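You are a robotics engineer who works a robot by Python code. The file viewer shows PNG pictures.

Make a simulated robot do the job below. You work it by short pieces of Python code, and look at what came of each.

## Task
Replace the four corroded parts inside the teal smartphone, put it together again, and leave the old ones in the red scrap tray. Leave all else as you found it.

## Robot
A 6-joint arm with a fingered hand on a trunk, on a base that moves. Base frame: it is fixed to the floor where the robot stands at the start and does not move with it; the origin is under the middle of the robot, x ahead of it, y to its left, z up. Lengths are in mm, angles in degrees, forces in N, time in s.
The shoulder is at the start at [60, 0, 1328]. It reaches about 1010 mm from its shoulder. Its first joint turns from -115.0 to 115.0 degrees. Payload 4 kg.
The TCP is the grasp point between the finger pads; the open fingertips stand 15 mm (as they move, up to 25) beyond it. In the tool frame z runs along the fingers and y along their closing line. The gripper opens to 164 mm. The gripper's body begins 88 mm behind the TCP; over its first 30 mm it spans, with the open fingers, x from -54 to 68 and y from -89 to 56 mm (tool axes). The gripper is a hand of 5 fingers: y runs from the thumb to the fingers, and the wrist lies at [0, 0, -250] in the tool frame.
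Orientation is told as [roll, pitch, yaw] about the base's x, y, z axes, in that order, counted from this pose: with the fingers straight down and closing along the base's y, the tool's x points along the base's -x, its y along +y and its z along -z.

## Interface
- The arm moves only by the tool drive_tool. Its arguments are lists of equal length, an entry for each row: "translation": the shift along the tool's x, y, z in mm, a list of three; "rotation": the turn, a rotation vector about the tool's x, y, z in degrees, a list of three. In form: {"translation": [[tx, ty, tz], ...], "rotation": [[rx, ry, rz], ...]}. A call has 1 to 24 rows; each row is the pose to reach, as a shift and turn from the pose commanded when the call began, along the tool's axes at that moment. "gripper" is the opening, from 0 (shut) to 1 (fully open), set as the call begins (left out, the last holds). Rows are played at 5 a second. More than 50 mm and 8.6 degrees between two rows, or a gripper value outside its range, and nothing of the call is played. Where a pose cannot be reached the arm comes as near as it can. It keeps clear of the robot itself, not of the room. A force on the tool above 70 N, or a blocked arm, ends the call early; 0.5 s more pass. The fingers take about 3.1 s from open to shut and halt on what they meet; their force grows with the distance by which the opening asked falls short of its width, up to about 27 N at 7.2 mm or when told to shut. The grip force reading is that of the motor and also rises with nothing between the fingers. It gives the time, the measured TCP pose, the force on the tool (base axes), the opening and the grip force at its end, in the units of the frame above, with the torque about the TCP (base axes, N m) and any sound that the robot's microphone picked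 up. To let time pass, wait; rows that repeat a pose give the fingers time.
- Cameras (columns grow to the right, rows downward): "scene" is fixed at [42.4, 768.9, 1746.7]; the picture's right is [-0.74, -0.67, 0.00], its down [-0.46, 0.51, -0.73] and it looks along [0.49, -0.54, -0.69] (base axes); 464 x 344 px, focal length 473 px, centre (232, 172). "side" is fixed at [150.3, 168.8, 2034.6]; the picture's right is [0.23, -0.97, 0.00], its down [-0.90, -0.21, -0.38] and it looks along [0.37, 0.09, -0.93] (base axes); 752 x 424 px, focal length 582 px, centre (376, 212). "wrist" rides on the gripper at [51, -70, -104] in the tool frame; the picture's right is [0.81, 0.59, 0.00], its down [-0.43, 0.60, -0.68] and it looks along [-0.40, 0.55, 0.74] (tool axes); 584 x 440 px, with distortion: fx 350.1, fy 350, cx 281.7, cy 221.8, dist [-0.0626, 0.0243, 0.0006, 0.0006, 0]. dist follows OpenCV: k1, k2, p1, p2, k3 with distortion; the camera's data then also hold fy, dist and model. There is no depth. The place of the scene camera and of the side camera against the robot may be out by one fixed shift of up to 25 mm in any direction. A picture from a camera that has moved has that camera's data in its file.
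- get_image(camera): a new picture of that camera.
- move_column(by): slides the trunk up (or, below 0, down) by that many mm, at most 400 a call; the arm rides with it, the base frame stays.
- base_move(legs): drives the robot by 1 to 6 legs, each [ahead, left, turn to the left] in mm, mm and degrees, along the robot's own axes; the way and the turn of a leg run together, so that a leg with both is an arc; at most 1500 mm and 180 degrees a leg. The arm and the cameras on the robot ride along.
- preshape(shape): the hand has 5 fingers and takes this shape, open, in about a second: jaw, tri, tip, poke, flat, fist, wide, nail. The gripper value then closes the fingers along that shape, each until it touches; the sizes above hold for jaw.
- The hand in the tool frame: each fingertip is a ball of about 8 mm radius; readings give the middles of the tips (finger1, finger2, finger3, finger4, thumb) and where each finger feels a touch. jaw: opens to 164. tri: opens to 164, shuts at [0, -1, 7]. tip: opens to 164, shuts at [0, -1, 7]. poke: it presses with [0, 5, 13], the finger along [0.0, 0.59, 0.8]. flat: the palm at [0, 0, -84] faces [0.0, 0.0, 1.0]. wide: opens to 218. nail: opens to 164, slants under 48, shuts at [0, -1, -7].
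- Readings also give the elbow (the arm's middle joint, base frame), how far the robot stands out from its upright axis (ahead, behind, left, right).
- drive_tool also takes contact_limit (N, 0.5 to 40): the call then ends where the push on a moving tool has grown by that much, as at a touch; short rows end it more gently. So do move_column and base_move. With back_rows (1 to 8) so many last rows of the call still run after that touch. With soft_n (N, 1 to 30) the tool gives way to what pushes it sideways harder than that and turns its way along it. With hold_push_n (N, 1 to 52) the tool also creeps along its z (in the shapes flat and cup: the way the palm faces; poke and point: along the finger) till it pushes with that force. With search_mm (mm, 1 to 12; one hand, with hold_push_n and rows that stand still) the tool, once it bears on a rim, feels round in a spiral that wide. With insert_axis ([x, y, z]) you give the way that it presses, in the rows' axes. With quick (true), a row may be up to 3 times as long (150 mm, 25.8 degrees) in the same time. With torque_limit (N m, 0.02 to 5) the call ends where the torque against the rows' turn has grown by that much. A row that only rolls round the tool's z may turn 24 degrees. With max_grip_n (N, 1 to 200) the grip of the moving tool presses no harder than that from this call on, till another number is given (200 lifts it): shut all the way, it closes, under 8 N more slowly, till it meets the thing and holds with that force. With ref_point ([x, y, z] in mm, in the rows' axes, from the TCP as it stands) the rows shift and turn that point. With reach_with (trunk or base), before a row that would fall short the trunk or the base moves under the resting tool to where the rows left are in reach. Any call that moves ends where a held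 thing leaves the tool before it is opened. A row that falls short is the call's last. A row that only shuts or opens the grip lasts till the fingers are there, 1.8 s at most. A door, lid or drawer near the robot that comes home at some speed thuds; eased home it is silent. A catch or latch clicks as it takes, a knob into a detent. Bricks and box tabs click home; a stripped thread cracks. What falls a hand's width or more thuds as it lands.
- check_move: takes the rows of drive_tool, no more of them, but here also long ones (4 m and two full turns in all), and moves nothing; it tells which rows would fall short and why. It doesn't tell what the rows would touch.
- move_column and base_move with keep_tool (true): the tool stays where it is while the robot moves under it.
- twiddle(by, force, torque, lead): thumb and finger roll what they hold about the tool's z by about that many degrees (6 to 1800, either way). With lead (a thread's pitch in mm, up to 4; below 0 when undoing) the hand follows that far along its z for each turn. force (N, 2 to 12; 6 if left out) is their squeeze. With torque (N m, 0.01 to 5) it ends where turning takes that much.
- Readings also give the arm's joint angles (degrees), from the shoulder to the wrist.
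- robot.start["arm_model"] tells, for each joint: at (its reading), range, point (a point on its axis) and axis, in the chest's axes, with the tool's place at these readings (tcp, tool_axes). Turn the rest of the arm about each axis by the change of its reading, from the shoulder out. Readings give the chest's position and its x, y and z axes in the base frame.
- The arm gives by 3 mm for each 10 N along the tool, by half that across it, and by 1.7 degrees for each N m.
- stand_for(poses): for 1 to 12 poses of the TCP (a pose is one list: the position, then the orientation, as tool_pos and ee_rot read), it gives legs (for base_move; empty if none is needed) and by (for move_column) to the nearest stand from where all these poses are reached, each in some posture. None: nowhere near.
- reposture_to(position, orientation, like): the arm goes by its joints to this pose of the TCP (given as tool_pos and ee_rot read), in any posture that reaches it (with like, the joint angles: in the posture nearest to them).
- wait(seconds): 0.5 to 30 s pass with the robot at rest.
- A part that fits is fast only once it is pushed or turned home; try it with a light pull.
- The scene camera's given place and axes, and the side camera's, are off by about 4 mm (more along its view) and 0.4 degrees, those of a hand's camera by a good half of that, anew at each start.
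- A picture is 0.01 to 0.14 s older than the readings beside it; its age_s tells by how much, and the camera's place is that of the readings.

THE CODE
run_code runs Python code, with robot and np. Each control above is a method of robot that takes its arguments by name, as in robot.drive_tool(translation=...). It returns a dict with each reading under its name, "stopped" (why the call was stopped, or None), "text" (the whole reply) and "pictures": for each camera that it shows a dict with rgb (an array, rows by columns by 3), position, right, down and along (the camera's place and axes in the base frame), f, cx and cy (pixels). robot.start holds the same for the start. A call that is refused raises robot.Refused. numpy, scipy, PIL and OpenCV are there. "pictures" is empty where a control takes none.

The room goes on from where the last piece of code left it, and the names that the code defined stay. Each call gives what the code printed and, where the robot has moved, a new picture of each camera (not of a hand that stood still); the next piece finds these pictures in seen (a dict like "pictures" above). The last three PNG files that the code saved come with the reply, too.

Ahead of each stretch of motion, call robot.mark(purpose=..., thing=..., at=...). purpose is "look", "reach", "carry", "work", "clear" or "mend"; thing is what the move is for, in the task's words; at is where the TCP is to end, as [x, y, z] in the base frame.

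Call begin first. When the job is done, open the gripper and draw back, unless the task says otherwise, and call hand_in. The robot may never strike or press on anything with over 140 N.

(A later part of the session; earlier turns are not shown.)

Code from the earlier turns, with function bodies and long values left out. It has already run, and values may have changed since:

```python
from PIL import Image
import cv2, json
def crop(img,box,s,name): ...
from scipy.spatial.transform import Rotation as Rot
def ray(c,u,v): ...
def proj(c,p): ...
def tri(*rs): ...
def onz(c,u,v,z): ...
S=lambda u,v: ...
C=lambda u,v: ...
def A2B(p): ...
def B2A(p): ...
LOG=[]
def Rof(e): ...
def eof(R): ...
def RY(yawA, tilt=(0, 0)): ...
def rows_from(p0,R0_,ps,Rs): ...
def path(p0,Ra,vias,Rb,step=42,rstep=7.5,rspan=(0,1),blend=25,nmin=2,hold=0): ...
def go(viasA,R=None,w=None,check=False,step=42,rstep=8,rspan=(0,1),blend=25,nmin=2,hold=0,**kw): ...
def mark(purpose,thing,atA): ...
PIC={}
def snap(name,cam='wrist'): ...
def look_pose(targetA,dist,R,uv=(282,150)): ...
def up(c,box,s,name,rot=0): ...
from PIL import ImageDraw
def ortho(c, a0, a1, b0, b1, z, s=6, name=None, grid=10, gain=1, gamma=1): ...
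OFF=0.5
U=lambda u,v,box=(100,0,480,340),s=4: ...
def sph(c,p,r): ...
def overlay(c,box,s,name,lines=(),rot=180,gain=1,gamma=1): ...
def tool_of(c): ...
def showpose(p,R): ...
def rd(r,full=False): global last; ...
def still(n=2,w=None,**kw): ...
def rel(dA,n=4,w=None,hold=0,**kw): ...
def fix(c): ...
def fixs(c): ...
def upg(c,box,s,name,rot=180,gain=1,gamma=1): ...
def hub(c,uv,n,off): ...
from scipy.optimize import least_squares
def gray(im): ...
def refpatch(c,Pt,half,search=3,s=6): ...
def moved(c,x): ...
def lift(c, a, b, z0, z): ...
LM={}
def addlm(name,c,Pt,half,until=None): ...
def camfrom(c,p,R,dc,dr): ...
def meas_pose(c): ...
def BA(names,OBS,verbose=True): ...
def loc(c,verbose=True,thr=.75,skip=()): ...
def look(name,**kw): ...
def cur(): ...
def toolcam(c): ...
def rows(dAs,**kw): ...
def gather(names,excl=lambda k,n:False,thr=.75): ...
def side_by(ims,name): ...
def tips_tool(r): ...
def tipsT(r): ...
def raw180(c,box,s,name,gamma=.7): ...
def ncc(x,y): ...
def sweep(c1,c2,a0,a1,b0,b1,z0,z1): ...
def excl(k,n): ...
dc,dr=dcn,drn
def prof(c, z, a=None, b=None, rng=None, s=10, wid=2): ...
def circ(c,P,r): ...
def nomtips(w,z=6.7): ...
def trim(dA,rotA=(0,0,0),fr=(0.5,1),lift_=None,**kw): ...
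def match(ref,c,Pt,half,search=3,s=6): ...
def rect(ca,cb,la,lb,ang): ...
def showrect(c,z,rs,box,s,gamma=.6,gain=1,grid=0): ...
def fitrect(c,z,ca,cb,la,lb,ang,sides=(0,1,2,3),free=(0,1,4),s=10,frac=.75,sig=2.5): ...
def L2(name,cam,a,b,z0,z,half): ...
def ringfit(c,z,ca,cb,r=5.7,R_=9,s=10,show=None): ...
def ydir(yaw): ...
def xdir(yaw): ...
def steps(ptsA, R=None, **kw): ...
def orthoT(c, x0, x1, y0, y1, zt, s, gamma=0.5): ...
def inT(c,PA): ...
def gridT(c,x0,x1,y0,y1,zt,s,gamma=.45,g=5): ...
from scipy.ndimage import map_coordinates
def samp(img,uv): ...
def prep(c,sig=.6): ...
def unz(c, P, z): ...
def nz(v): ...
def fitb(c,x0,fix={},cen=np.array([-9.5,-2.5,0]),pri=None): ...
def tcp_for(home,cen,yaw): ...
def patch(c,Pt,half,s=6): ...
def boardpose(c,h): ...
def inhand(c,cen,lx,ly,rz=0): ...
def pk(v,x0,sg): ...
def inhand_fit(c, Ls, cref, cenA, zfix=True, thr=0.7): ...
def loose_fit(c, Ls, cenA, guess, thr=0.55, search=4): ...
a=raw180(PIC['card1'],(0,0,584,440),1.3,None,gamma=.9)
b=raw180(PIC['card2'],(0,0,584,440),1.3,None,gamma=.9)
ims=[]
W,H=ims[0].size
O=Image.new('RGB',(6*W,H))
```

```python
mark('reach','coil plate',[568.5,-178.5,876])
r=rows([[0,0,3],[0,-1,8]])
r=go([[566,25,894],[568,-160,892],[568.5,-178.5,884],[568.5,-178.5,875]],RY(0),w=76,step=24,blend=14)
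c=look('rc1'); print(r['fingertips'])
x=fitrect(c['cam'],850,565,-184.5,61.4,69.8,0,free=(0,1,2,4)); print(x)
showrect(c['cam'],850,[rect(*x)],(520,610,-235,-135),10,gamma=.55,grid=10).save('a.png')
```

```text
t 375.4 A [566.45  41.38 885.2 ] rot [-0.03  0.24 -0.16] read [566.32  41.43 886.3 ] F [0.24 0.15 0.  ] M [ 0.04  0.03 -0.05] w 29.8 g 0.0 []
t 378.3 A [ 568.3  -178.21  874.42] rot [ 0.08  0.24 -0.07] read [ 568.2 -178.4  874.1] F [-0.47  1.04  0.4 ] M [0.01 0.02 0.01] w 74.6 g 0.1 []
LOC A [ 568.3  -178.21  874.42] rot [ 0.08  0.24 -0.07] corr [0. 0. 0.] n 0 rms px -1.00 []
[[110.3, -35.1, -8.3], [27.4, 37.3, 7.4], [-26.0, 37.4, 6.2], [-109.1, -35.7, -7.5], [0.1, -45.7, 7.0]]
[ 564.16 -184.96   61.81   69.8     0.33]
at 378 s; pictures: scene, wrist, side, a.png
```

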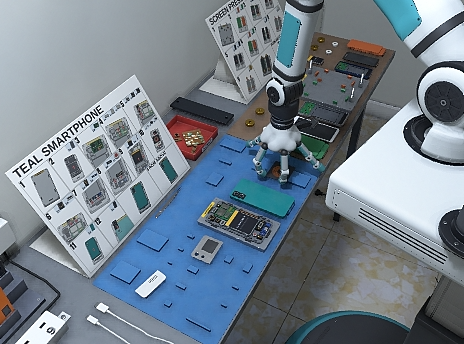

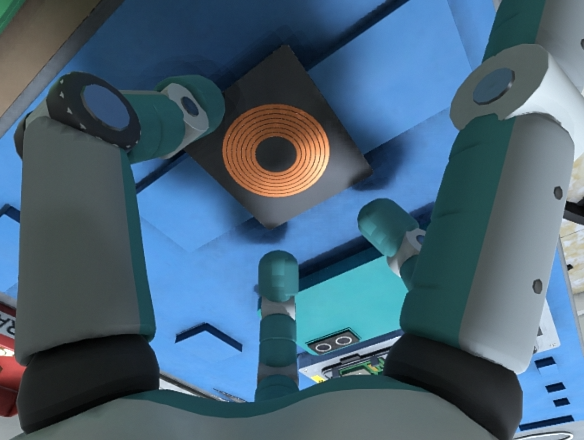

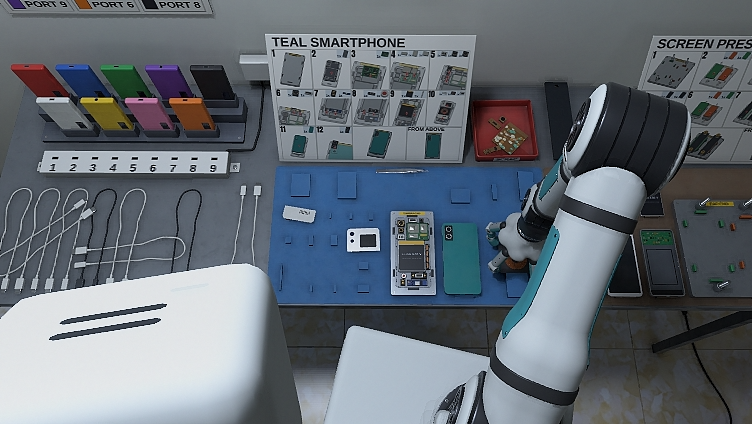

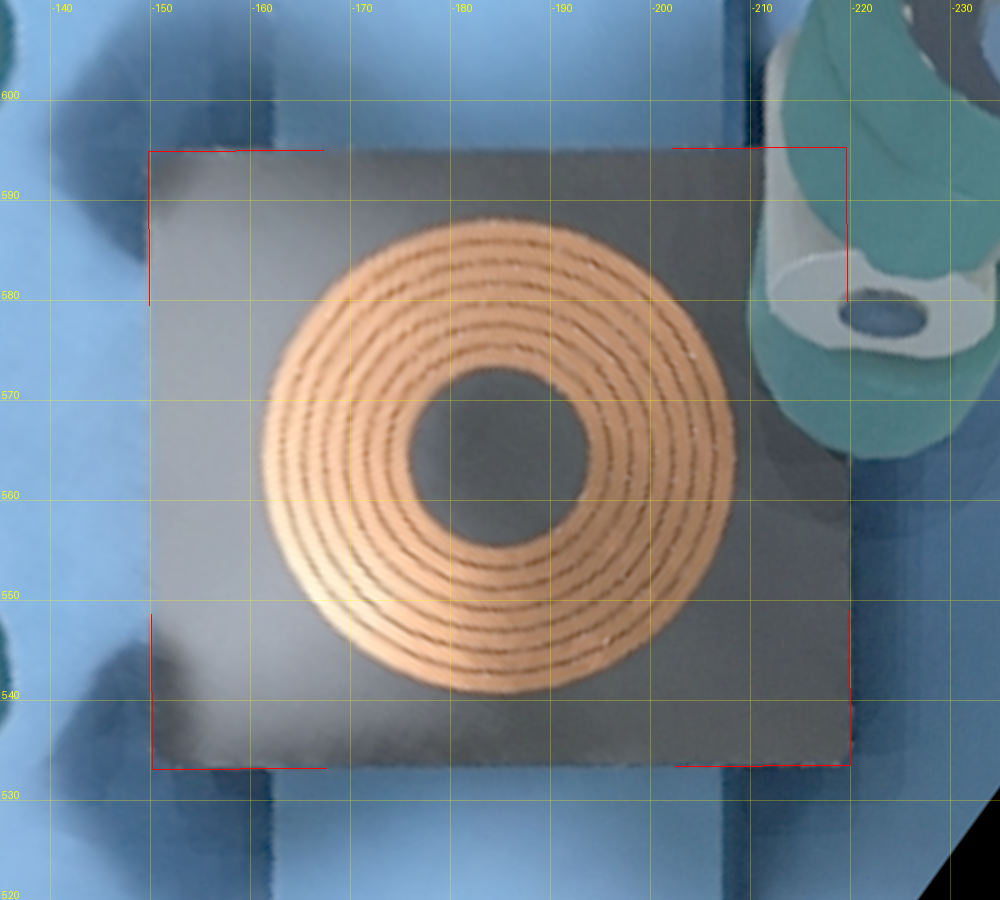

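```python
def coilfit(cam,z,ca,cb,verbose=False):
    s=10;Rr=27; im=ortho(cam,ca-Rr,ca+Rr,cb-Rr,cb+Rr,z,s).astype(np.float32); im=cv2.GaussianBlur(im,(0,0),1.2)
    ch=im[...,0]-im[...,2]; out=[]
    for r0,sg in((23.5,-1),(9.0,1)):
        P=[]
        for th in np.radians(np.arange(0,360,3)):
            rr=np.arange(r0-2.0,r0+2.0,.05); a=rr*np.cos(th); b=rr*np.sin(th); rc=[(Rr-a)*s-.5,(Rr-b)*s-.5]
            v=map_coordinates(ch,rc,order=1); lum=map_coordinates(im[...,0],rc,order=1); gr=map_coordinates(im[...,1]-im[...,0],rc,order=1)
            if (v[:10].mean()-v[-10:].mean())*-sg<15 or gr.max()>18: continue
            g=np.gradient(lum)*sg; k0=int(np.argmax(g[15:-15]))+15; w_=np.clip(g[k0-6:k0+7]-g[k0]*.5,0,None); rk=(rr[k0-6:k0+7]*w_).sum()/w_.sum()
            P.append([rk*np.cos(th),rk*np.sin(th)])
        P=np.array(P); s_=least_squares(lambda x:np.hypot(P[:,0]-x[0],P[:,1]-x[1])-x[2],[0,0,r0],loss='cauchy',f_scale=.08); x=s_.x
        out.append([ca+x[0],cb+x[1],x[2],len(P)])
    return np.round(np.array(out),2)
HOME={}
for n in ['pl1','pl2','pl3','co1','co2']:
    c2=loc(dict(PIC[n]),verbose=False); HOME[n]=c2
    for z in (865.0,865.6): print(n,z,coilfit(c2['cam'],z,565.8,34.9).tolist())
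for z in (849.6,850,850.4): print(z,coilfit(PIC['rc1']['cam'],z,564.3,-184.9).tolist())
```

```text
pl1 865.0 [[565.88, 35.14, 23.47, 120.0], [565.85, 35.14, 9.17, 120.0]]
pl1 865.6 [[565.68, 34.87, 23.39, 120.0], [565.63, 34.86, 9.13, 120.0]]
pl2 865.0 [[566.01, 34.53, 23.39, 69.0], [565.97, 34.57, 9.19, 120.0]]
pl2 865.6 [[565.98, 34.76, 23.28, 68.0], [565.94, 34.81, 9.15, 120.0]]
pl3 865.0 [[565.91, 34.48, 23.4, 77.0], [565.9, 34.52, 9.2, 120.0]]
pl3 865.6 [[565.88, 34.72, 23.29, 76.0], [565.88, 34.77, 9.16, 120.0]]
co1 865.0 [[565.96, 35.15, 23.49, 120.0], [565.94, 35.14, 9.19, 120.0]]
co1 865.6 [[565.72, 34.88, 23.39, 120.0], [565.69, 34.87, 9.15, 120.0]]
co2 865.0 [[565.97, 35.17, 23.51, 117.0], [565.95, 35.18, 9.21, 120.0]]
co2 865.6 [[565.71, 34.9, 23.39, 118.0], [565.69, 34.89, 9.16, 120.0]]
849.6 [[564.47, -184.68, 23.57, 120.0], [564.43, -184.65, 9.22, 120.0]]
850 [[564.32, -184.88, 23.5, 120.0], [564.28, -184.84, 9.19, 120.0]]
850.4 [[564.16, -185.07, 23.43, 120.0], [564.13, -185.04, 9.16, 120.0]]
at 378 s; pictures: none, as the robot has not moved
```

```python
c=PIC['rc1']
for k,P,h in [('rcA',[564.1,-185.1,850.5],11),('rcB',[582,-170,850.5],6),('rcC',[546,-200,850.5],6),('rcD',[546,-170,850.5],6),('rcE',[534,-218,850.5],4)]: addlm(k,c['cam'],P,h)
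x=fitrect(c['cam'],850.5,564.1,-185.1,61.4,69.8,0.2); print(x)
tgC=np.array([567.6,-179.1,864.75])
mark('reach','coil plate',tgC)
r=steps([tgC+[0,0,5],tgC+[0,0,2],tgC+[0,0,0.6],tgC],RY(0.2),nrot=1,contact_limit=3,w=71)
c=look('rc2'); print(r['fingertips'])
for P in [[564.1,-220,850.5],[564.1+30.7,-150.2,850.5],[564.1-30.7,-150.2,850.5]]: print(inT(c,P))
print(coilfit(c['cam'],850.5,564.1,-185.1).tolist())
```

```text
[ 563.95 -185.2    61.4    69.8     0.16]
t 379.4 A [ 566.32 -178.87  865.24] rot [-0.28 -0.2   0.44] read [ 566.19 -178.64  865.2 ] F [0.04 0.61 0.2 ] M [-0.   -0.01 -0.01] w 70.9 g 0.0 []
LOC A [ 566.33 -178.88  865.23] rot [-0.29 -0.2   0.42] corr [-0.03  0.24 -0.4 ] n 5 rms px 0.09 ['rcA', 'rcB', 'rcC', 'rcD', 'rcE']
[[111.3, -35.4, -9.2], [24.6, 34.9, 6.9], [-24.7, 35.0, 7.0], [-111.7, -35.7, -9.6], [0.3, -43.1, 7.3]]
[  2.58 -41.03  14.93]
[-28.63  28.55  14.69]
[32.77 29.   14.47]
[[564.1, -185.09, 23.42, 120.0], [564.08, -185.1, 9.15, 120.0]]
at 379 s; pictures: scene, wrist, side
```

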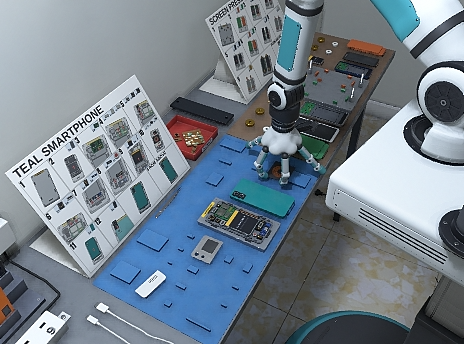

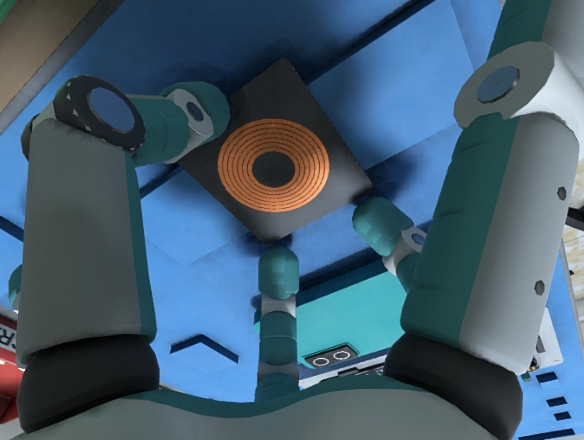

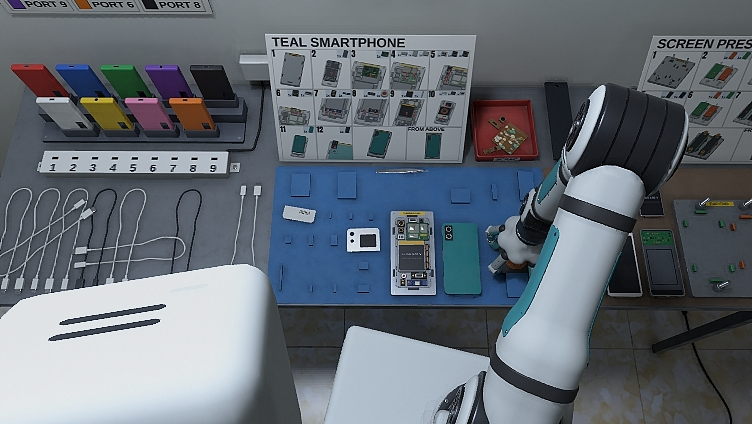

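```python
r=trim([1.1,-0.15,-0.6],(0.2,0.1,-0.2),fr=(0.7,1))
c=look('rc3'); print(r['fingertips'])
for P in [[564.1,-220,850.5],[564.1+30.7,-150.2,850.5],[564.1-30.7,-150.2,850.5]]: print(inT(c,P))
print(coilfit(c['cam'],850.5,564.1,-185.1).tolist())
```

```text
t 380.2 A [ 568.13 -179.22  864.91] rot [ 0.26 -0.2   0.12] read [ 567.59 -180.1   864.9 ] F [0.33 0.54 0.1 ] M [ 0.01 -0.02 -0.03] w 70.9 g 0.0 []
LOC A [ 568.13 -179.21  864.9 ] rot [ 0.26 -0.21  0.12] corr [0.18 0.29 0.12] n 5 rms px 0.25 ['rcA', 'rcB', 'rcC', 'rcD', 'rcE']
[[111.3, -35.4, -9.2], [24.6, 34.9, 6.9], [-24.7, 35.0, 7.0], [-112.8, -36.5, -11.2], [0.3, -43.1, 7.3]]
[  4.16 -40.85  14.2 ]
[-26.68  28.89  14.63]
[34.72 29.01 14.41]
[[564.13, -185.1, 23.4, 120.0], [564.11, -185.12, 9.14, 120.0]]
at 380 s; pictures: scene, wrist, side
```

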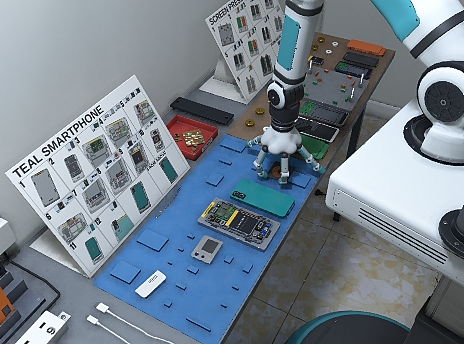

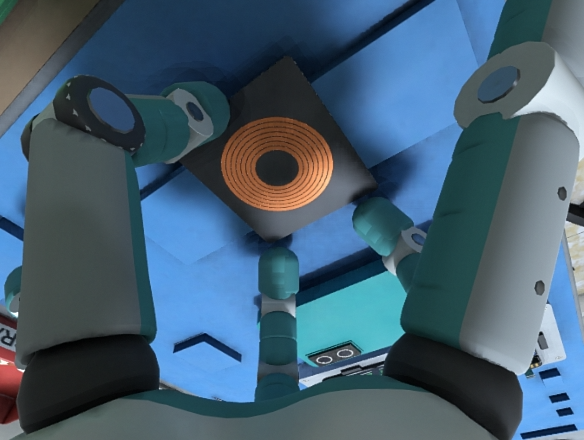

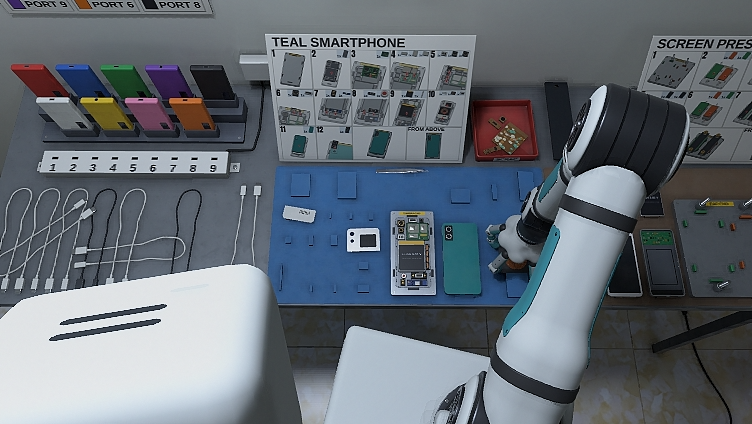

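```python
RC={k:LM.pop(k) for k in ['rcA','rcB','rcC','rcD','rcE']}
r=still(2,w=55,max_grip_n=1.5)
c=look('rc4'); print(r['fingertips'])
def coilT(c,z0=850.5):
    # coil centre and edges in the tool frame, height from the ring's size
    cref=PIC['rc3']; cam=camfrom(c,cref['p'],cref['R'],dc,dr); z=z0; ca,cb=564.1,-185.1
    for i in range(3):
        f=coilfit(cam,z,ca,cb); D=cam['position'][2]-z; dz=D*(1-23.40/f[0,2]); C=B2A(cam['position']); z+=dz; ca,cb=C[:2]+(f[0,:2]-C[:2])*(D-dz)/D
    x=fitrect(cam,z,ca,cb,61.4,69.8,0.15,free=(4,))
    cen=inT(cref,[ca,cb,z]); Pw=B2A(c['p']+c['R']@cen); yaw=x[4]+np.degrees(np.arctan2(*B2A(-c['R'][:,0])[[1,0]])-np.arctan2(*B2A(-cref['R'][:,0])[[1,0]]))
    print('coil T',np.round(cen,2),'world',np.round(Pw,2),'yaw %.2f'%yaw,f.tolist()); return cen,Pw,yaw
o=coilT(c)
gridT(c,-36,42,-48,36,14.3,11,gamma=.6).save('a.png')
```

```text
t 381.4 A [ 568.06 -179.51  864.87] rot [ 0.19 -0.22  0.06] read [ 567.69 -180.13  865.  ] F [ 1.12 -0.47  0.  ] M [-0.08 -0.03 -0.01] w 60.5 g 1.2 ['mean force: [0.07, -0.18, 0.48]', 'touch: [-, [25.9, 29.3, 15.6], [-24.2, 30.0, 15.4], -, [3.7, -41.9, 15.6]]']
LOC A [ 568.06 -179.51  864.87] rot [ 0.19 -0.22  0.06] corr [0. 0. 0.] n 0 rms px -1.00 []
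[[107.1, -34.8, -5.7], [22.7, 32.1, 6.2], [-23.0, 32.1, 7.4], [-108.3, -35.5, -7.3], [0.0, -38.4, 6.8]]
coil T [ 4.71 -5.52 14.1 ] world [ 563.41 -184.98  850.74] yaw 1.39 [[563.48, -184.67, 23.4, 110.0], [563.47, -184.73, 9.17, 120.0]]
at 381 s; pictures: scene, wrist, side, a.png
```

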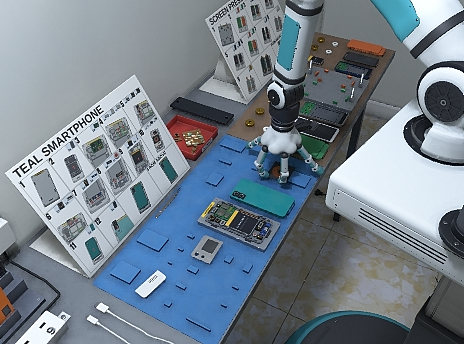

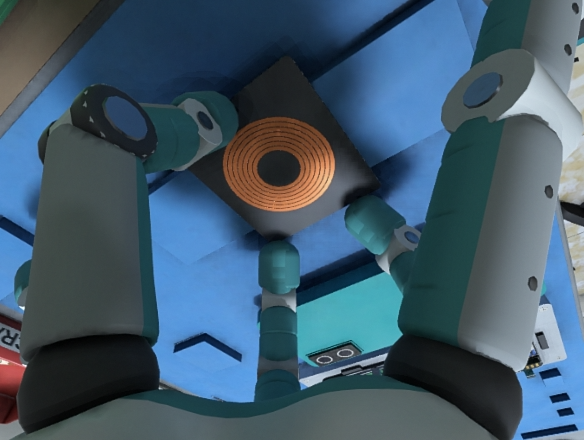

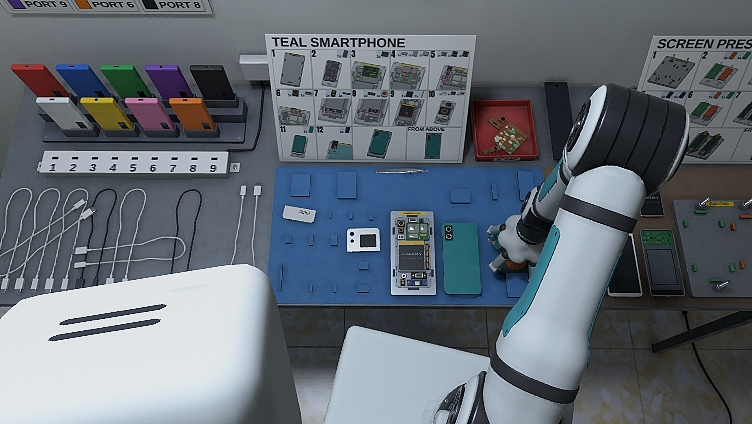

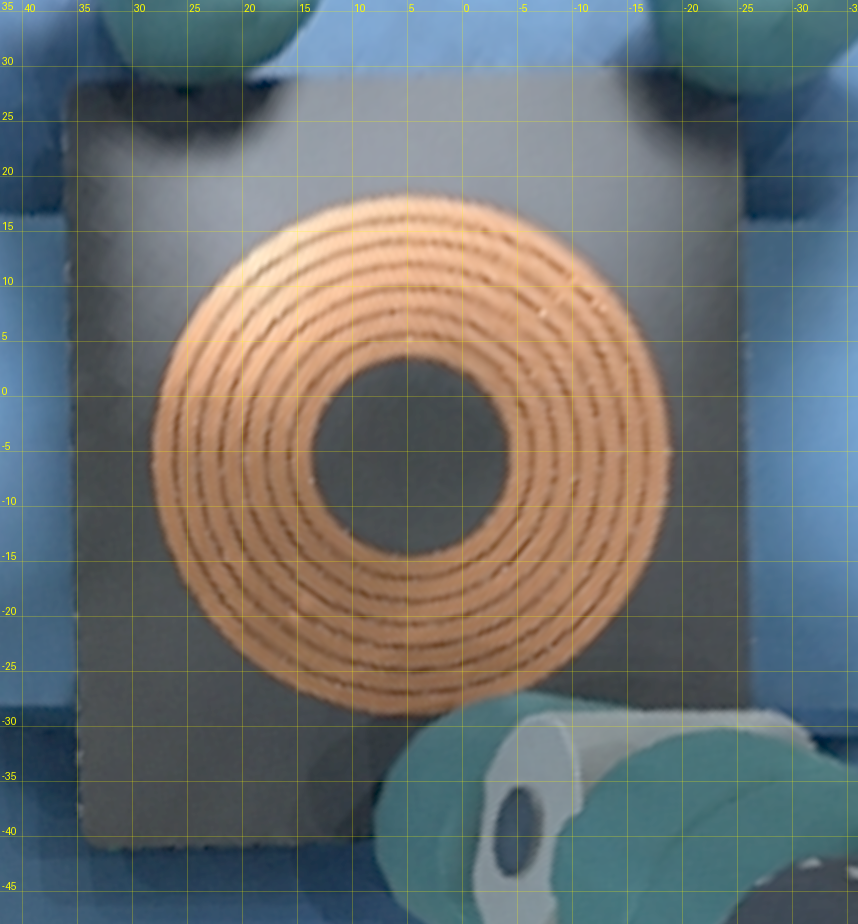

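```python
mark('carry','coil plate',[568,-179.5,876])
r=rows([[0,0,1.5],[0,0,5],[0,0,11]],w=52,max_grip_n=2.2)
c=look('rc5'); print(r['fingertips'])
o=coilT(c)
gridT(c,-36,42,-48,36,14.3,11,gamma=.6).save('a.png')
```

```text
t 382.4 A [ 568.1  -179.74  875.52] rot [ 0.22 -0.24  0.12] read [ 567.95 -179.88  875.1 ] F [-0.02 -0.1   0.3 ] M [-0.04  0.02 -0.03] w 61.3 g 1.5 ['touch: [-, [25.8, 28.0, 16.4], [-23.3, 28.9, 14.6], -, [3.9, -41.4, 14.9]]']
LOC A [ 568.1  -179.74  875.52] rot [ 0.22 -0.24  0.12] corr [0. 0. 0.] n 0 rms px -1.00 []
[[105.9, -33.3, -3.5], [22.6, 32.0, 7.0], [-21.2, 31.0, 5.9], [-105.1, -34.3, -4.8], [0.0, -38.4, 6.8]]
coil T [ 5.05 -6.11 13.42] world [ 563.12 -185.81  862.05] yaw 1.40 [[563.14, -185.27, 23.4, 110.0], [563.01, -185.24, 9.14, 120.0]]
at 382 s; pictures: scene, wrist, side, a.png
```

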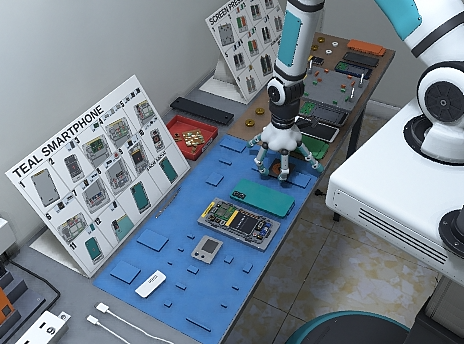

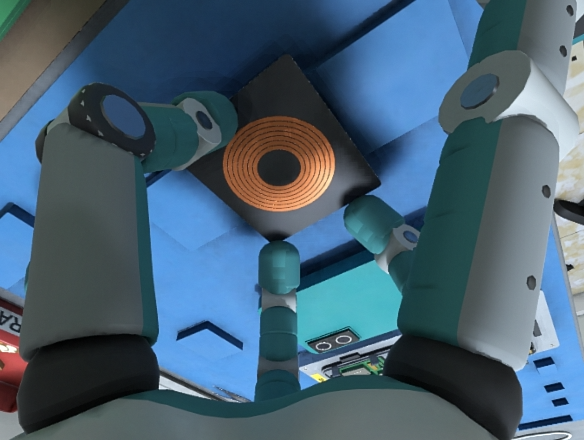

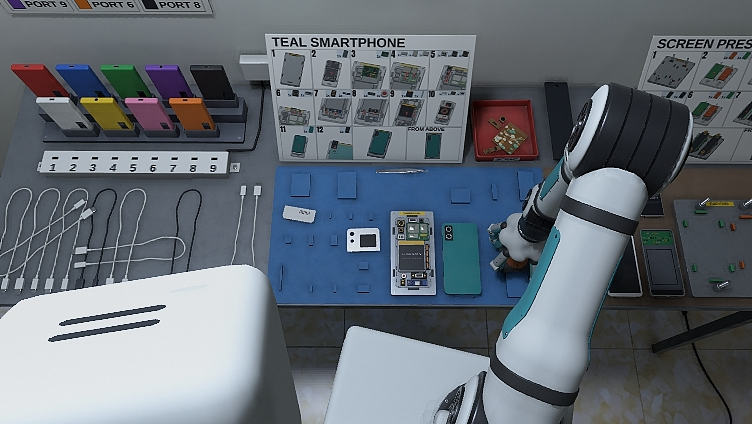

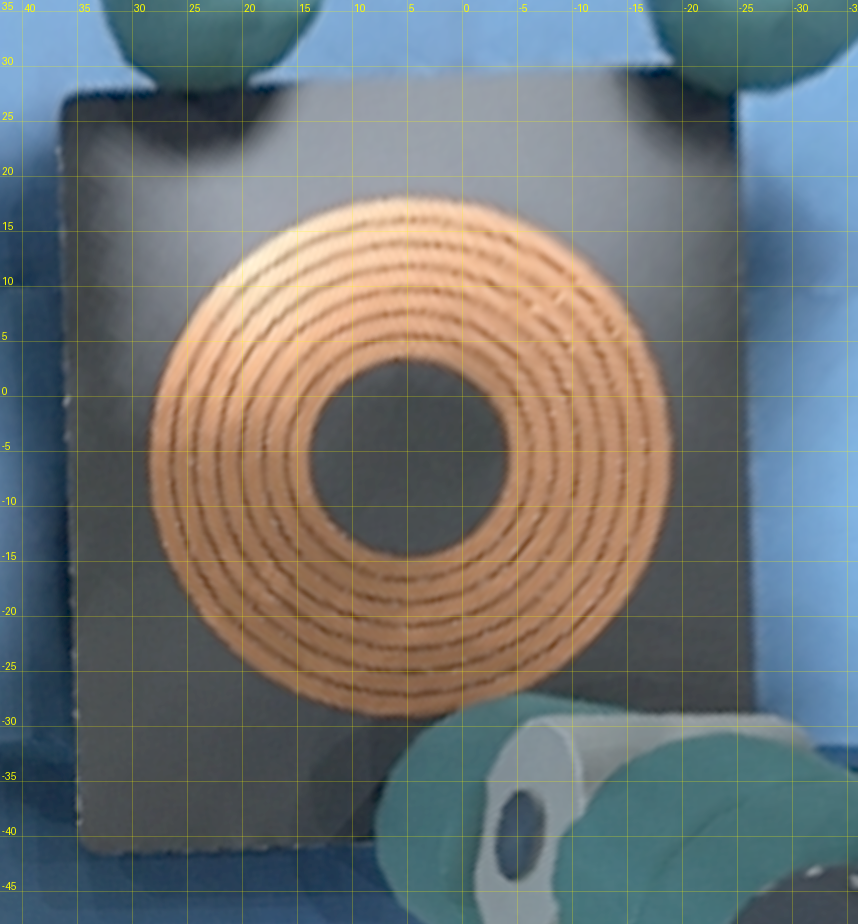

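```python
def m_rect(la,lb,cr=3,d=1.0,sides=(0,1,2,3),ca=0,cb=0,z=0):
    P=[];N=[]
    for k,(n,l,h) in enumerate([((1,0),lb,la),((0,-1),la,lb),((-1,0),lb,la),((0,1),la,lb)]):
        if k not in sides: continue
        n=np.array(n,float); t=np.array([-n[1],n[0]])
        for s in np.arange(-l/2+cr,l/2-cr+1e-6,d): P.append([*(n*h/2+t*s+[ca,cb]),z]); N.append([*n,0])
    return np.array(P),np.array(N)
def m_circ(r,ca=0,cb=0,z=0,d=1.0):
    th=np.arange(0,2*np.pi,d/r); N=np.stack([np.cos(th),np.sin(th),0*th],1); return N*r+[ca,cb,z],N
def m_cat(*ms): return np.vstack([m[0] for m in ms]),np.vstack([m[1] for m in ms])
def edgefit(c,model,x0,prior=(5,5,1.5,1.5,1.5,5),rng=(1.6,.8,.5),name=None,cam=None,verbose=True,minG=2.0):
    # part pose in the bench frame: x = a,b,z,rot about a,b,z
    cam=cam or c['cam']; P,N=model; x0=np.array(x0,float); x=x0.copy()
    raw=c['rgb'].astype(np.float32); img=cv2.GaussianBlur(255*(raw/255)**.7,(0,0),.5)
    W_=lambda x,Q:proj(cam,A2B(Q@Rot.from_rotvec(np.radians(x[3:])).as_matrix().T+x[:3]))
    for R_ in rng:
        ss=np.arange(-R_-.3,R_+.31,.05); uv=np.stack([W_(x,P+N*s) for s in ss],1)
        ok=(uv[...,0].min(1)>2)&(uv[...,0].max(1)<581)&(uv[...,1].min(1)>2)&(uv[...,1].max(1)<437)
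        v=np.stack([map_coordinates(img[...,j],[uv[...,1]-OFF,uv[...,0]-OFF],order=3,mode='nearest') for j in range(3)],-1)
        teal=((v[...,1]-v[...,0])>22)&((v[...,1]-v[...,2])>-9); ok&=~teal.any(1)
        g=np.linalg.norm(np.gradient(v,axis=1),axis=2); k=np.argmax(g[:,6:-6],1)+6; gm=g[np.arange(len(k)),k]; ok&=(gm>minG)&(k>6)&(k<len(ss)-7)
        tgt=uv[np.arange(len(k)),k]; tn=W_(x,P+np.cross([0,0,1],N)*.1)-W_(x,P); tn/=np.linalg.norm(tn,axis=1)[:,None]; nn=np.stack([tn[:,1],-tn[:,0]],1)
        f=lambda y:np.concatenate([((W_(y,P[ok])-tgt[ok])*nn[ok]).sum(1)/.35,(y-x0)/np.array(prior)])
        x=least_squares(f,x,loss='cauchy').x
    e=np.abs(f(x)[:-6]*.35)
    if verbose: print('edgefit',np.round(x,2),'n',ok.sum(),'of',len(ok),'med px %.2f'%np.median(e))
    if name is not None:
        uv=W_(x,P); lo=uv.min(0)-12; hi=uv.max(0)+12; s=min(1000/(hi-lo).max(),8); box=(int(584-hi[0]),int(440-hi[1]),int(584-lo[0]),int(440-lo[1]))
        I=raw180(c,box,s,None,gamma=.6); d=ImageDraw.Draw(I)
        for (u,v_),o in zip(uv,ok):
            X,Y=(584-u-box[0])*s,(440-v_-box[1])*s; d.ellipse([X-1,Y-1,X+1,Y+1],fill=(255,0,0) if o else (255,255,0))
        I.save(name)
    return x
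MC=m_cat(m_rect(61.5,69.8),m_circ(23.4),m_circ(9.15))
for n in ['pl1','co1','co2','pl2']: x=edgefit(HOME[n],MC,[565.8,34.9,865.5,0,0,0])
x=edgefit(PIC['rc3'],MC,[564.1,-185.1,850.5,0,0,0.15])
x=edgefit(PIC['rc4'],MC,[563.4,-185,850.7,0,0,1.4])
xh=edgefit(PIC['rc5'],MC,[563.1,-185.8,862,0,0,1.4],name='a.png')
```

```text
edgefit [565.59  34.78 865.68  -0.46  -0.18  -0.34] n 333 of 446 med px 0.14
edgefit [565.56  34.77 865.84  -0.76  -0.08  -0.16] n 334 of 446 med px 0.15
edgefit [565.56  34.78 865.83  -0.69  -0.12  -0.14] n 329 of 446 med px 0.14
edgefit [565.92  34.65 865.18   0.09  -0.61  -0.03] n 221 of 446 med px 0.13
edgefit [ 564.03 -185.16  850.58   -0.03    0.03    0.23] n 358 of 446 med px 0.16
edgefit [ 563.35 -185.06  850.73    0.4     0.11    1.35] n 324 of 446 med px 0.14
edgefit [ 563.11 -185.56  861.59    0.09   -0.93    1.67] n 345 of 446 med px 0.18
at 382 s; pictures: a.png
```

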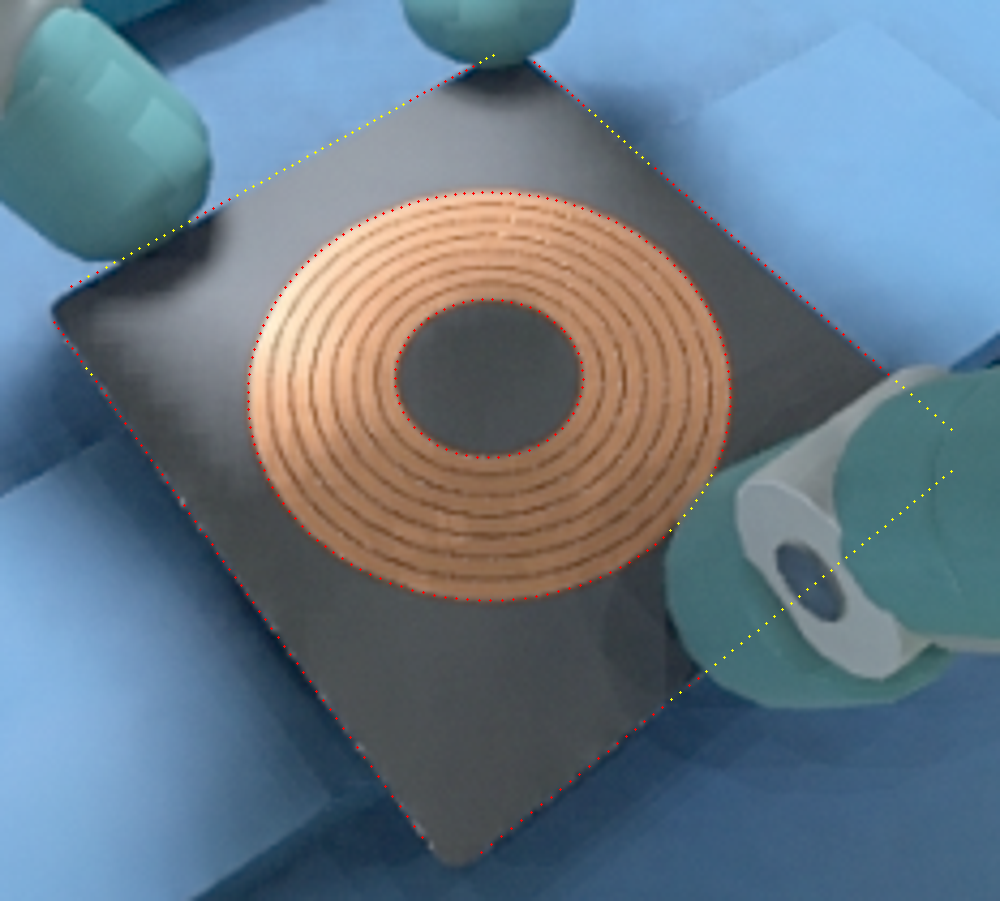

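```python
def RAof(c): return np.stack([B2A(v) for v in c['R'].T],1)   # tool axes in the bench frame
RAB=np.stack([A2B([1,0,0]),A2B([0,1,0]),[0,0,1]],1)
def tool_for(c,x,goal):
    # tool pose (A position, base rotation) that brings the held part from pose x to pose goal
    Rp=Rot.from_rotvec(np.radians(x[3:])).as_matrix(); Rg=Rot.from_rotvec(np.radians(goal[3:])).as_matrix(); D=Rg@Rp.T
    return np.array(goal[:3])+D@(B2A(c['p'])-x[:3]), RAB@D@RAB.T@c['R']
def held_guess(c,cref,x):
    D=RAB.T@c['R']@cref['R'].T@RAB; P=B2A(c['p'])+D@(x[:3]-B2A(cref['p']))
    return np.concatenate([P,Rot.from_matrix(D@Rot.from_rotvec(np.radians(x[3:])).as_matrix()).as_rotvec(degrees=True)])
goalC=np.array([565.65,34.8,871.5,0,0,-0.05])
P,Rg=tool_for(PIC['rc5'],xh,goalC); print(showpose(A2B(P),Rg))
mark('carry','coil plate',P)
r=go([[568.5,-170,888],[570,-120,893],[P[0],P[1]-18,893],P+[0,0,4],P],Rg,step=17,blend=10)
c=look('rc6'); print(r['fingertips'])
g=held_guess(c,PIC['rc5'],xh); print(np.round(g,2))
xh2=edgefit(c,MC,g,name='a.png')
```

```text
A [571.04  40.49 885.33] rot [ 0.12  0.69 -1.61]
t 386.5 A [571.61  40.47 885.37] rot [ 0.2   0.67 -1.49] read [571.55  40.5  885.5 ] F [-0.34 -0.13  0.  ] M [-0.01  0.02  0.01] w 61.3 g 2.8 ['touch: [-, [26.0, 28.5, 16.2], [-23.0, 29.3, 14.8], -, [4.3, -40.9, 15.4]]']
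LOC A [571.61  40.47 885.37] rot [ 0.2   0.67 -1.49] corr [0.29 0.28 0.29] n 14 rms px 0.13 ['scFL', 'labL', 'clampN1', 's5b', 'scFL0', 'sim', 'shB', 'shA', 'shA2', 'cam2', 'gold', 'shC', 'motor', 'shB2']
[[105.9, -33.3, -3.5], [22.6, 32.0, 7.0], [-21.2, 31.0, 5.9], [-105.1, -34.3, -4.8], [0.0, -38.4, 6.8]]
[566.24  34.79 871.53   0.08  -0.02   0.07]
edgefit [566.22  34.75 871.6   -0.32  -0.49   0.28] n 342 of 446 med px 0.18
at 386 s; pictures: scene, wrist, side, a.png
```

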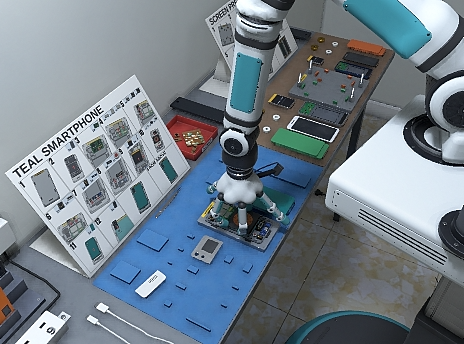

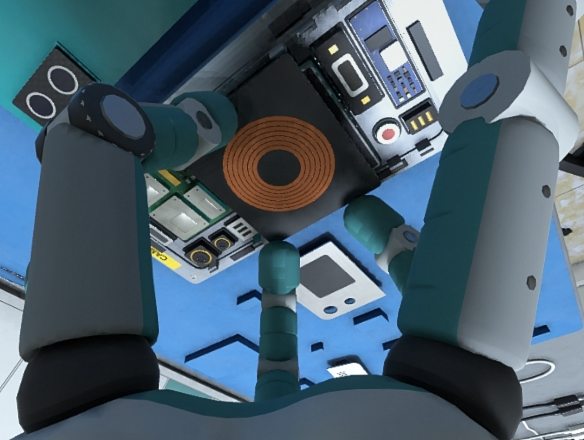

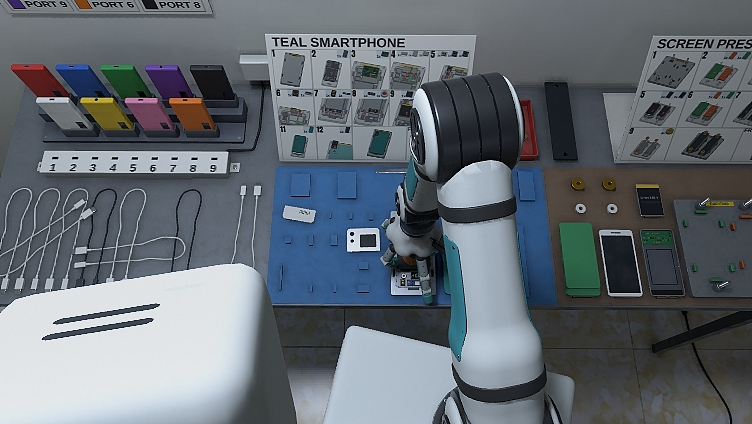

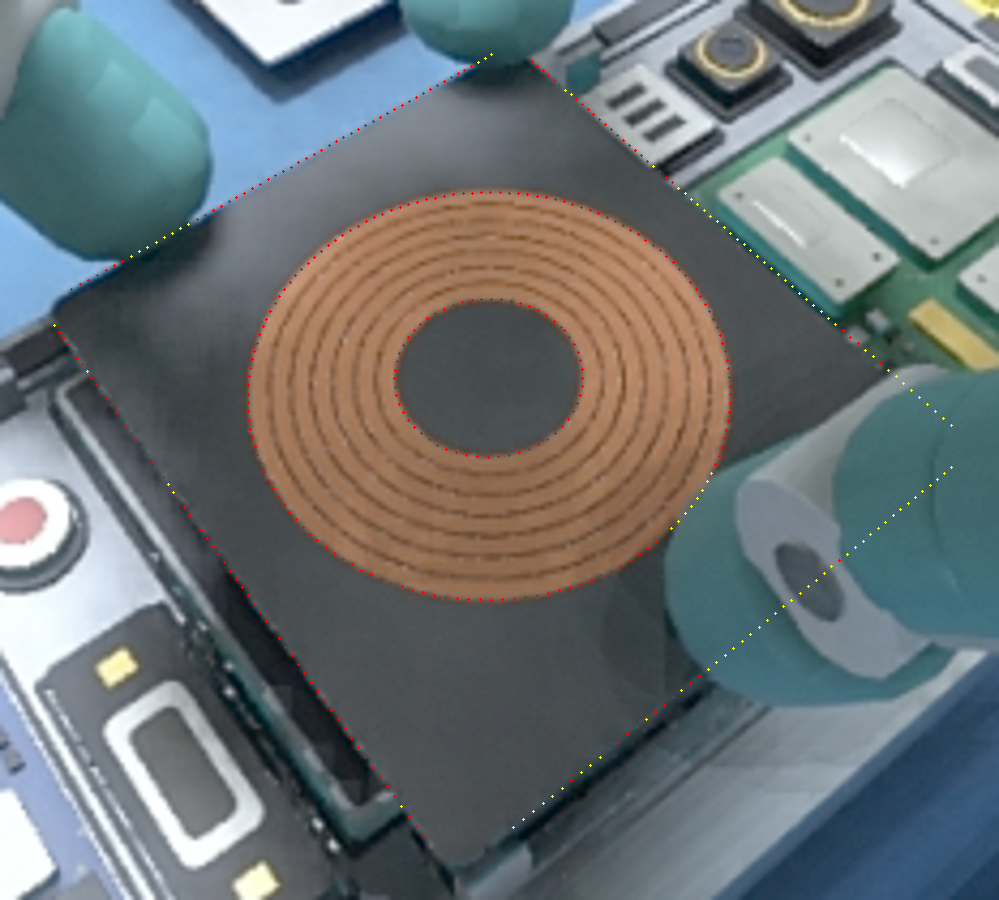

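```python
mark('carry','coil plate',[571,40.5,880.3])
r=trim([-0.6,0,-4.0],(0,0.1,-0.25),fr=(0.55,0.9,1),contact_limit=2)
c=look('rc7'); print(r['fingertips'])
g=held_guess(c,PIC['rc5'],xh); print(np.round(g,2))
xh2=edgefit(c,MC,g,name='a.png')
```

```text
t 387.2 A [570.52  40.18 881.67] rot [ 0.22  0.8  -1.97] read [570.24  40.61 881.2 ] F [-0.05  0.22  0.7 ] M [ 0.02  0.03 -0.01] w 61.3 g 1.9 ['touch: [-, [26.9, 28.2, 16.2], [-22.8, 29.6, 15.4], -, [4.8, -40.4, 15.3]]']
LOC A [570.53  40.18 881.67] rot [ 0.22  0.81 -1.97] corr [ 0.47 -0.34  0.09] n 14 rms px 0.14 ['scFL', 'labL', 'clampN1', 's5b', 'scFL0', 'sim', 'shB', 'shA', 'shA2', 'cam2', 'gold', 'shC', 'motor', 'shB2']
[[105.9, -33.3, -3.5], [22.6, 32.0, 7.0], [-21.2, 31.0, 5.9], [-105.1, -34.3, -4.8], [0.0, -38.4, 6.8]]
[565.07  34.56 867.84   0.11   0.12  -0.41]
edgefit [565.03  34.44 868.01  -0.29  -0.32  -0.14] n 349 of 446 med px 0.16
at 387 s; pictures: scene, wrist, side, a.png
```

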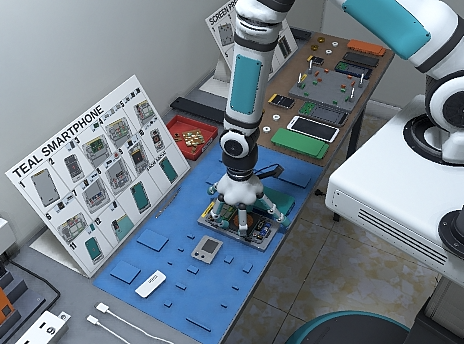

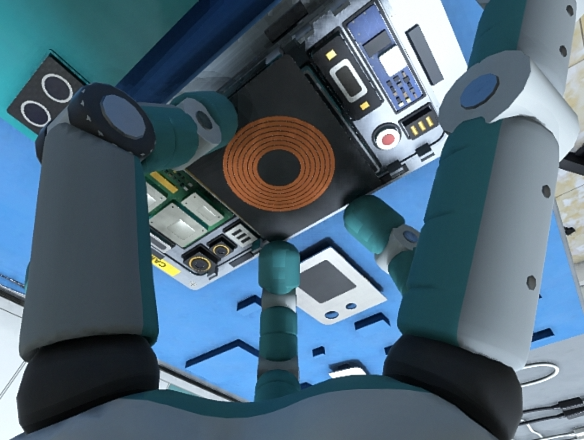

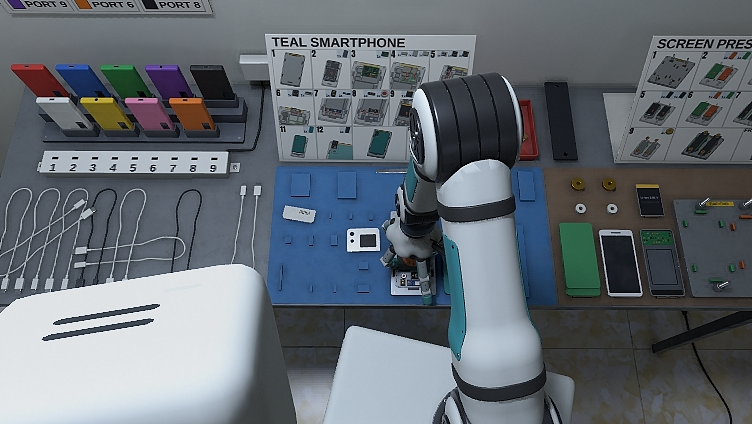

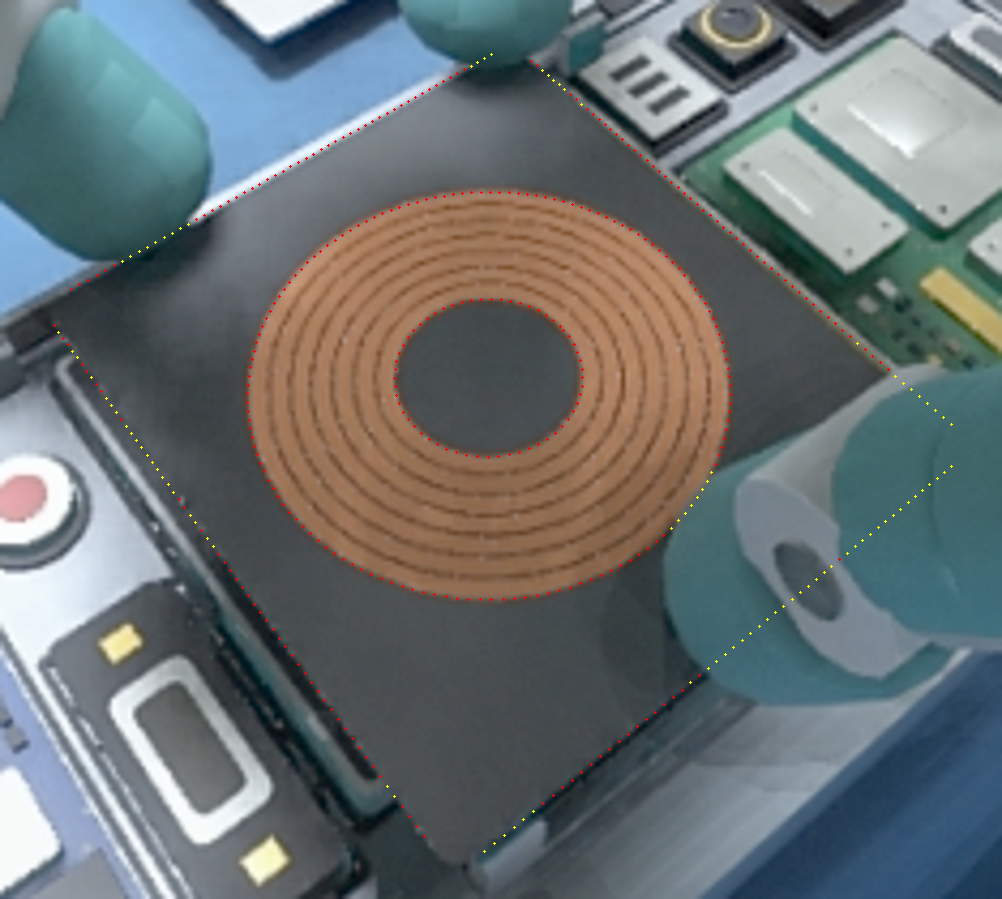

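```python
r=trim([0.25,0.2,-1.5],(0,0,0),fr=(0.5,0.8,1),contact_limit=1.5)
c=look('rc8'); print(r['fingertips'])
g=held_guess(c,PIC['rc5'],xh); print(np.round(g,2))
xh2=edgefit(c,MC,g,name='a.png')
```

```text
t 388.6 A [571.11  40.74 880.55] rot [ 0.18  0.8  -1.97] read [571.82  41.67 881.7 ] F [-0.31 -0.03  0.9 ] M [ 0.   -0.04  0.  ] w 61.3 g 2.3 ['touch: [-, [25.3, 29.3, 15.0], [-22.8, 29.6, 14.4], -, [4.6, -39.7, 14.6]]', "stopped in row 3: the force on the tool changed by as much as was asked; the commanded pose now lies on the row's line, as far along as the tool got"]
LOC A [571.11  40.74 880.55] rot [ 0.18  0.8  -1.97] corr [-0.56 -0.11 -1.39] n 14 rms px 0.15 ['scFL', 'labL', 'clampN1', 's5b', 'scFL0', 'sim', 'shB', 'shA', 'shA2', 'cam2', 'gold', 'shC', 'motor', 'shB2']
[[105.9, -33.3, -3.5], [22.6, 32.0, 7.0], [-21.2, 31.0, 5.9], [-105.1, -34.3, -4.8], [0.0, -38.4, 6.8]]
[565.66  35.11 866.72   0.07   0.11  -0.42]
edgefit [565.53  35.36 866.98   0.28   0.92  -1.01] n 338 of 446 med px 0.16
at 389 s; pictures: scene, wrist, side, a.png
```

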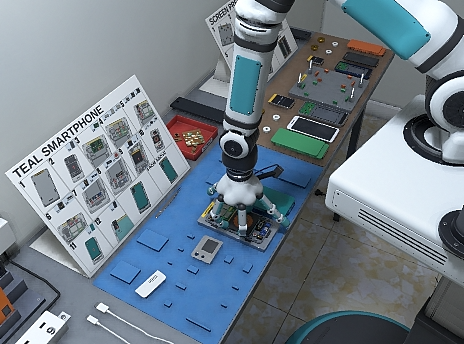

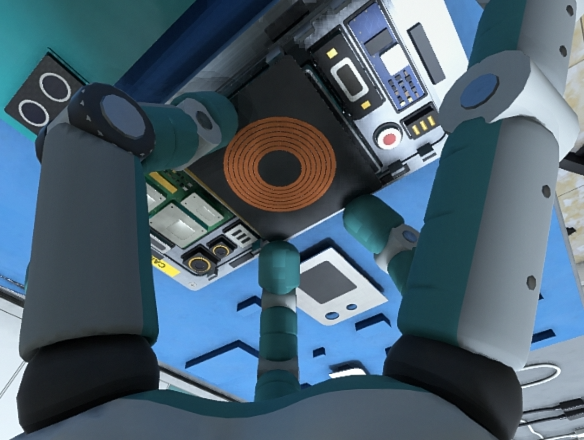

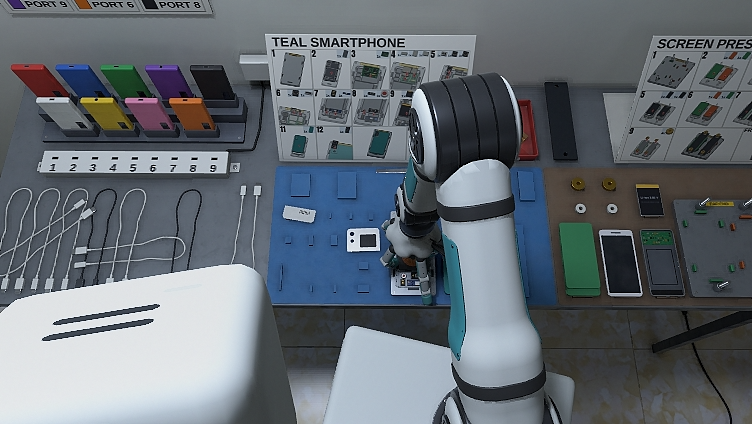

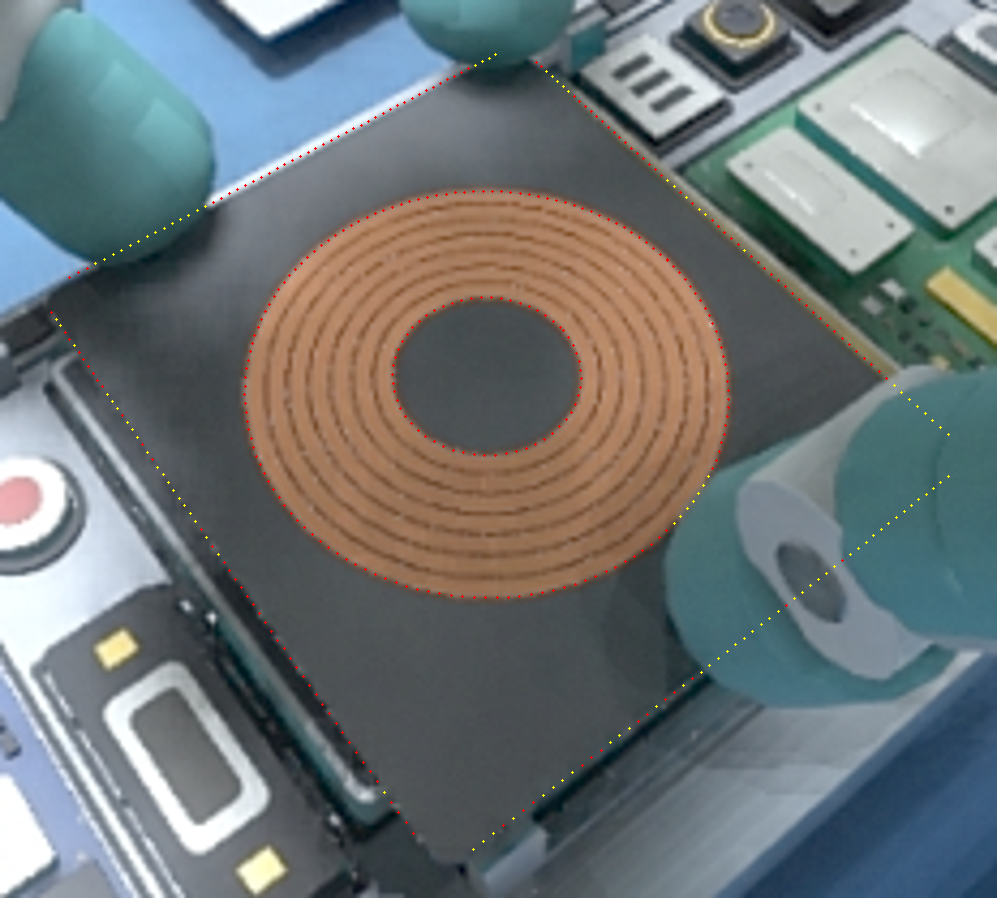

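```python
r=trim([0.0,-0.3,0.2],(0,-0.2,0.55),fr=(0.6,1),contact_limit=3)
c=look('rc9'); print(r['fingertips'])
g=held_guess(c,PIC['rc8'],xh2); print(np.round(g,2))
xh3=edgefit(c,MC,g,name='a.png')
```

```text
t 389.1 A [571.21  40.89 880.67] rot [ 0.1   0.86 -1.46] read [571.94  41.74 881.8 ] F [-0.75 -0.13  0.1 ] M [-0.01 -0.01  0.02] w 61.0 g 2.3 ['touch: [-, [25.4, 28.6, 14.9], [-22.7, 30.0, 15.5], -, [4.1, -41.3, 15.4]]']
LOC A [571.21  40.89 880.67] rot [ 0.1   0.86 -1.46] corr [-0.47 -0.77 -0.77] n 14 rms px 0.12 ['scFL', 'labL', 'clampN1', 's5b', 'scFL0', 'sim', 'shB', 'shA', 'shA2', 'cam2', 'gold', 'shC', 'motor', 'shB2']
[[105.9, -33.3, -3.5], [22.6, 32.0, 7.0], [-21.2, 31.0, 5.9], [-105.1, -34.3, -4.8], [0.0, -38.4, 6.8]]
[565.66  35.44 867.11   0.19   0.99  -0.5 ]
edgefit [565.63  35.38 867.18   0.21   0.93  -0.49] n 347 of 446 med px 0.15
at 389 s; pictures: scene, wrist, side, a.png
```

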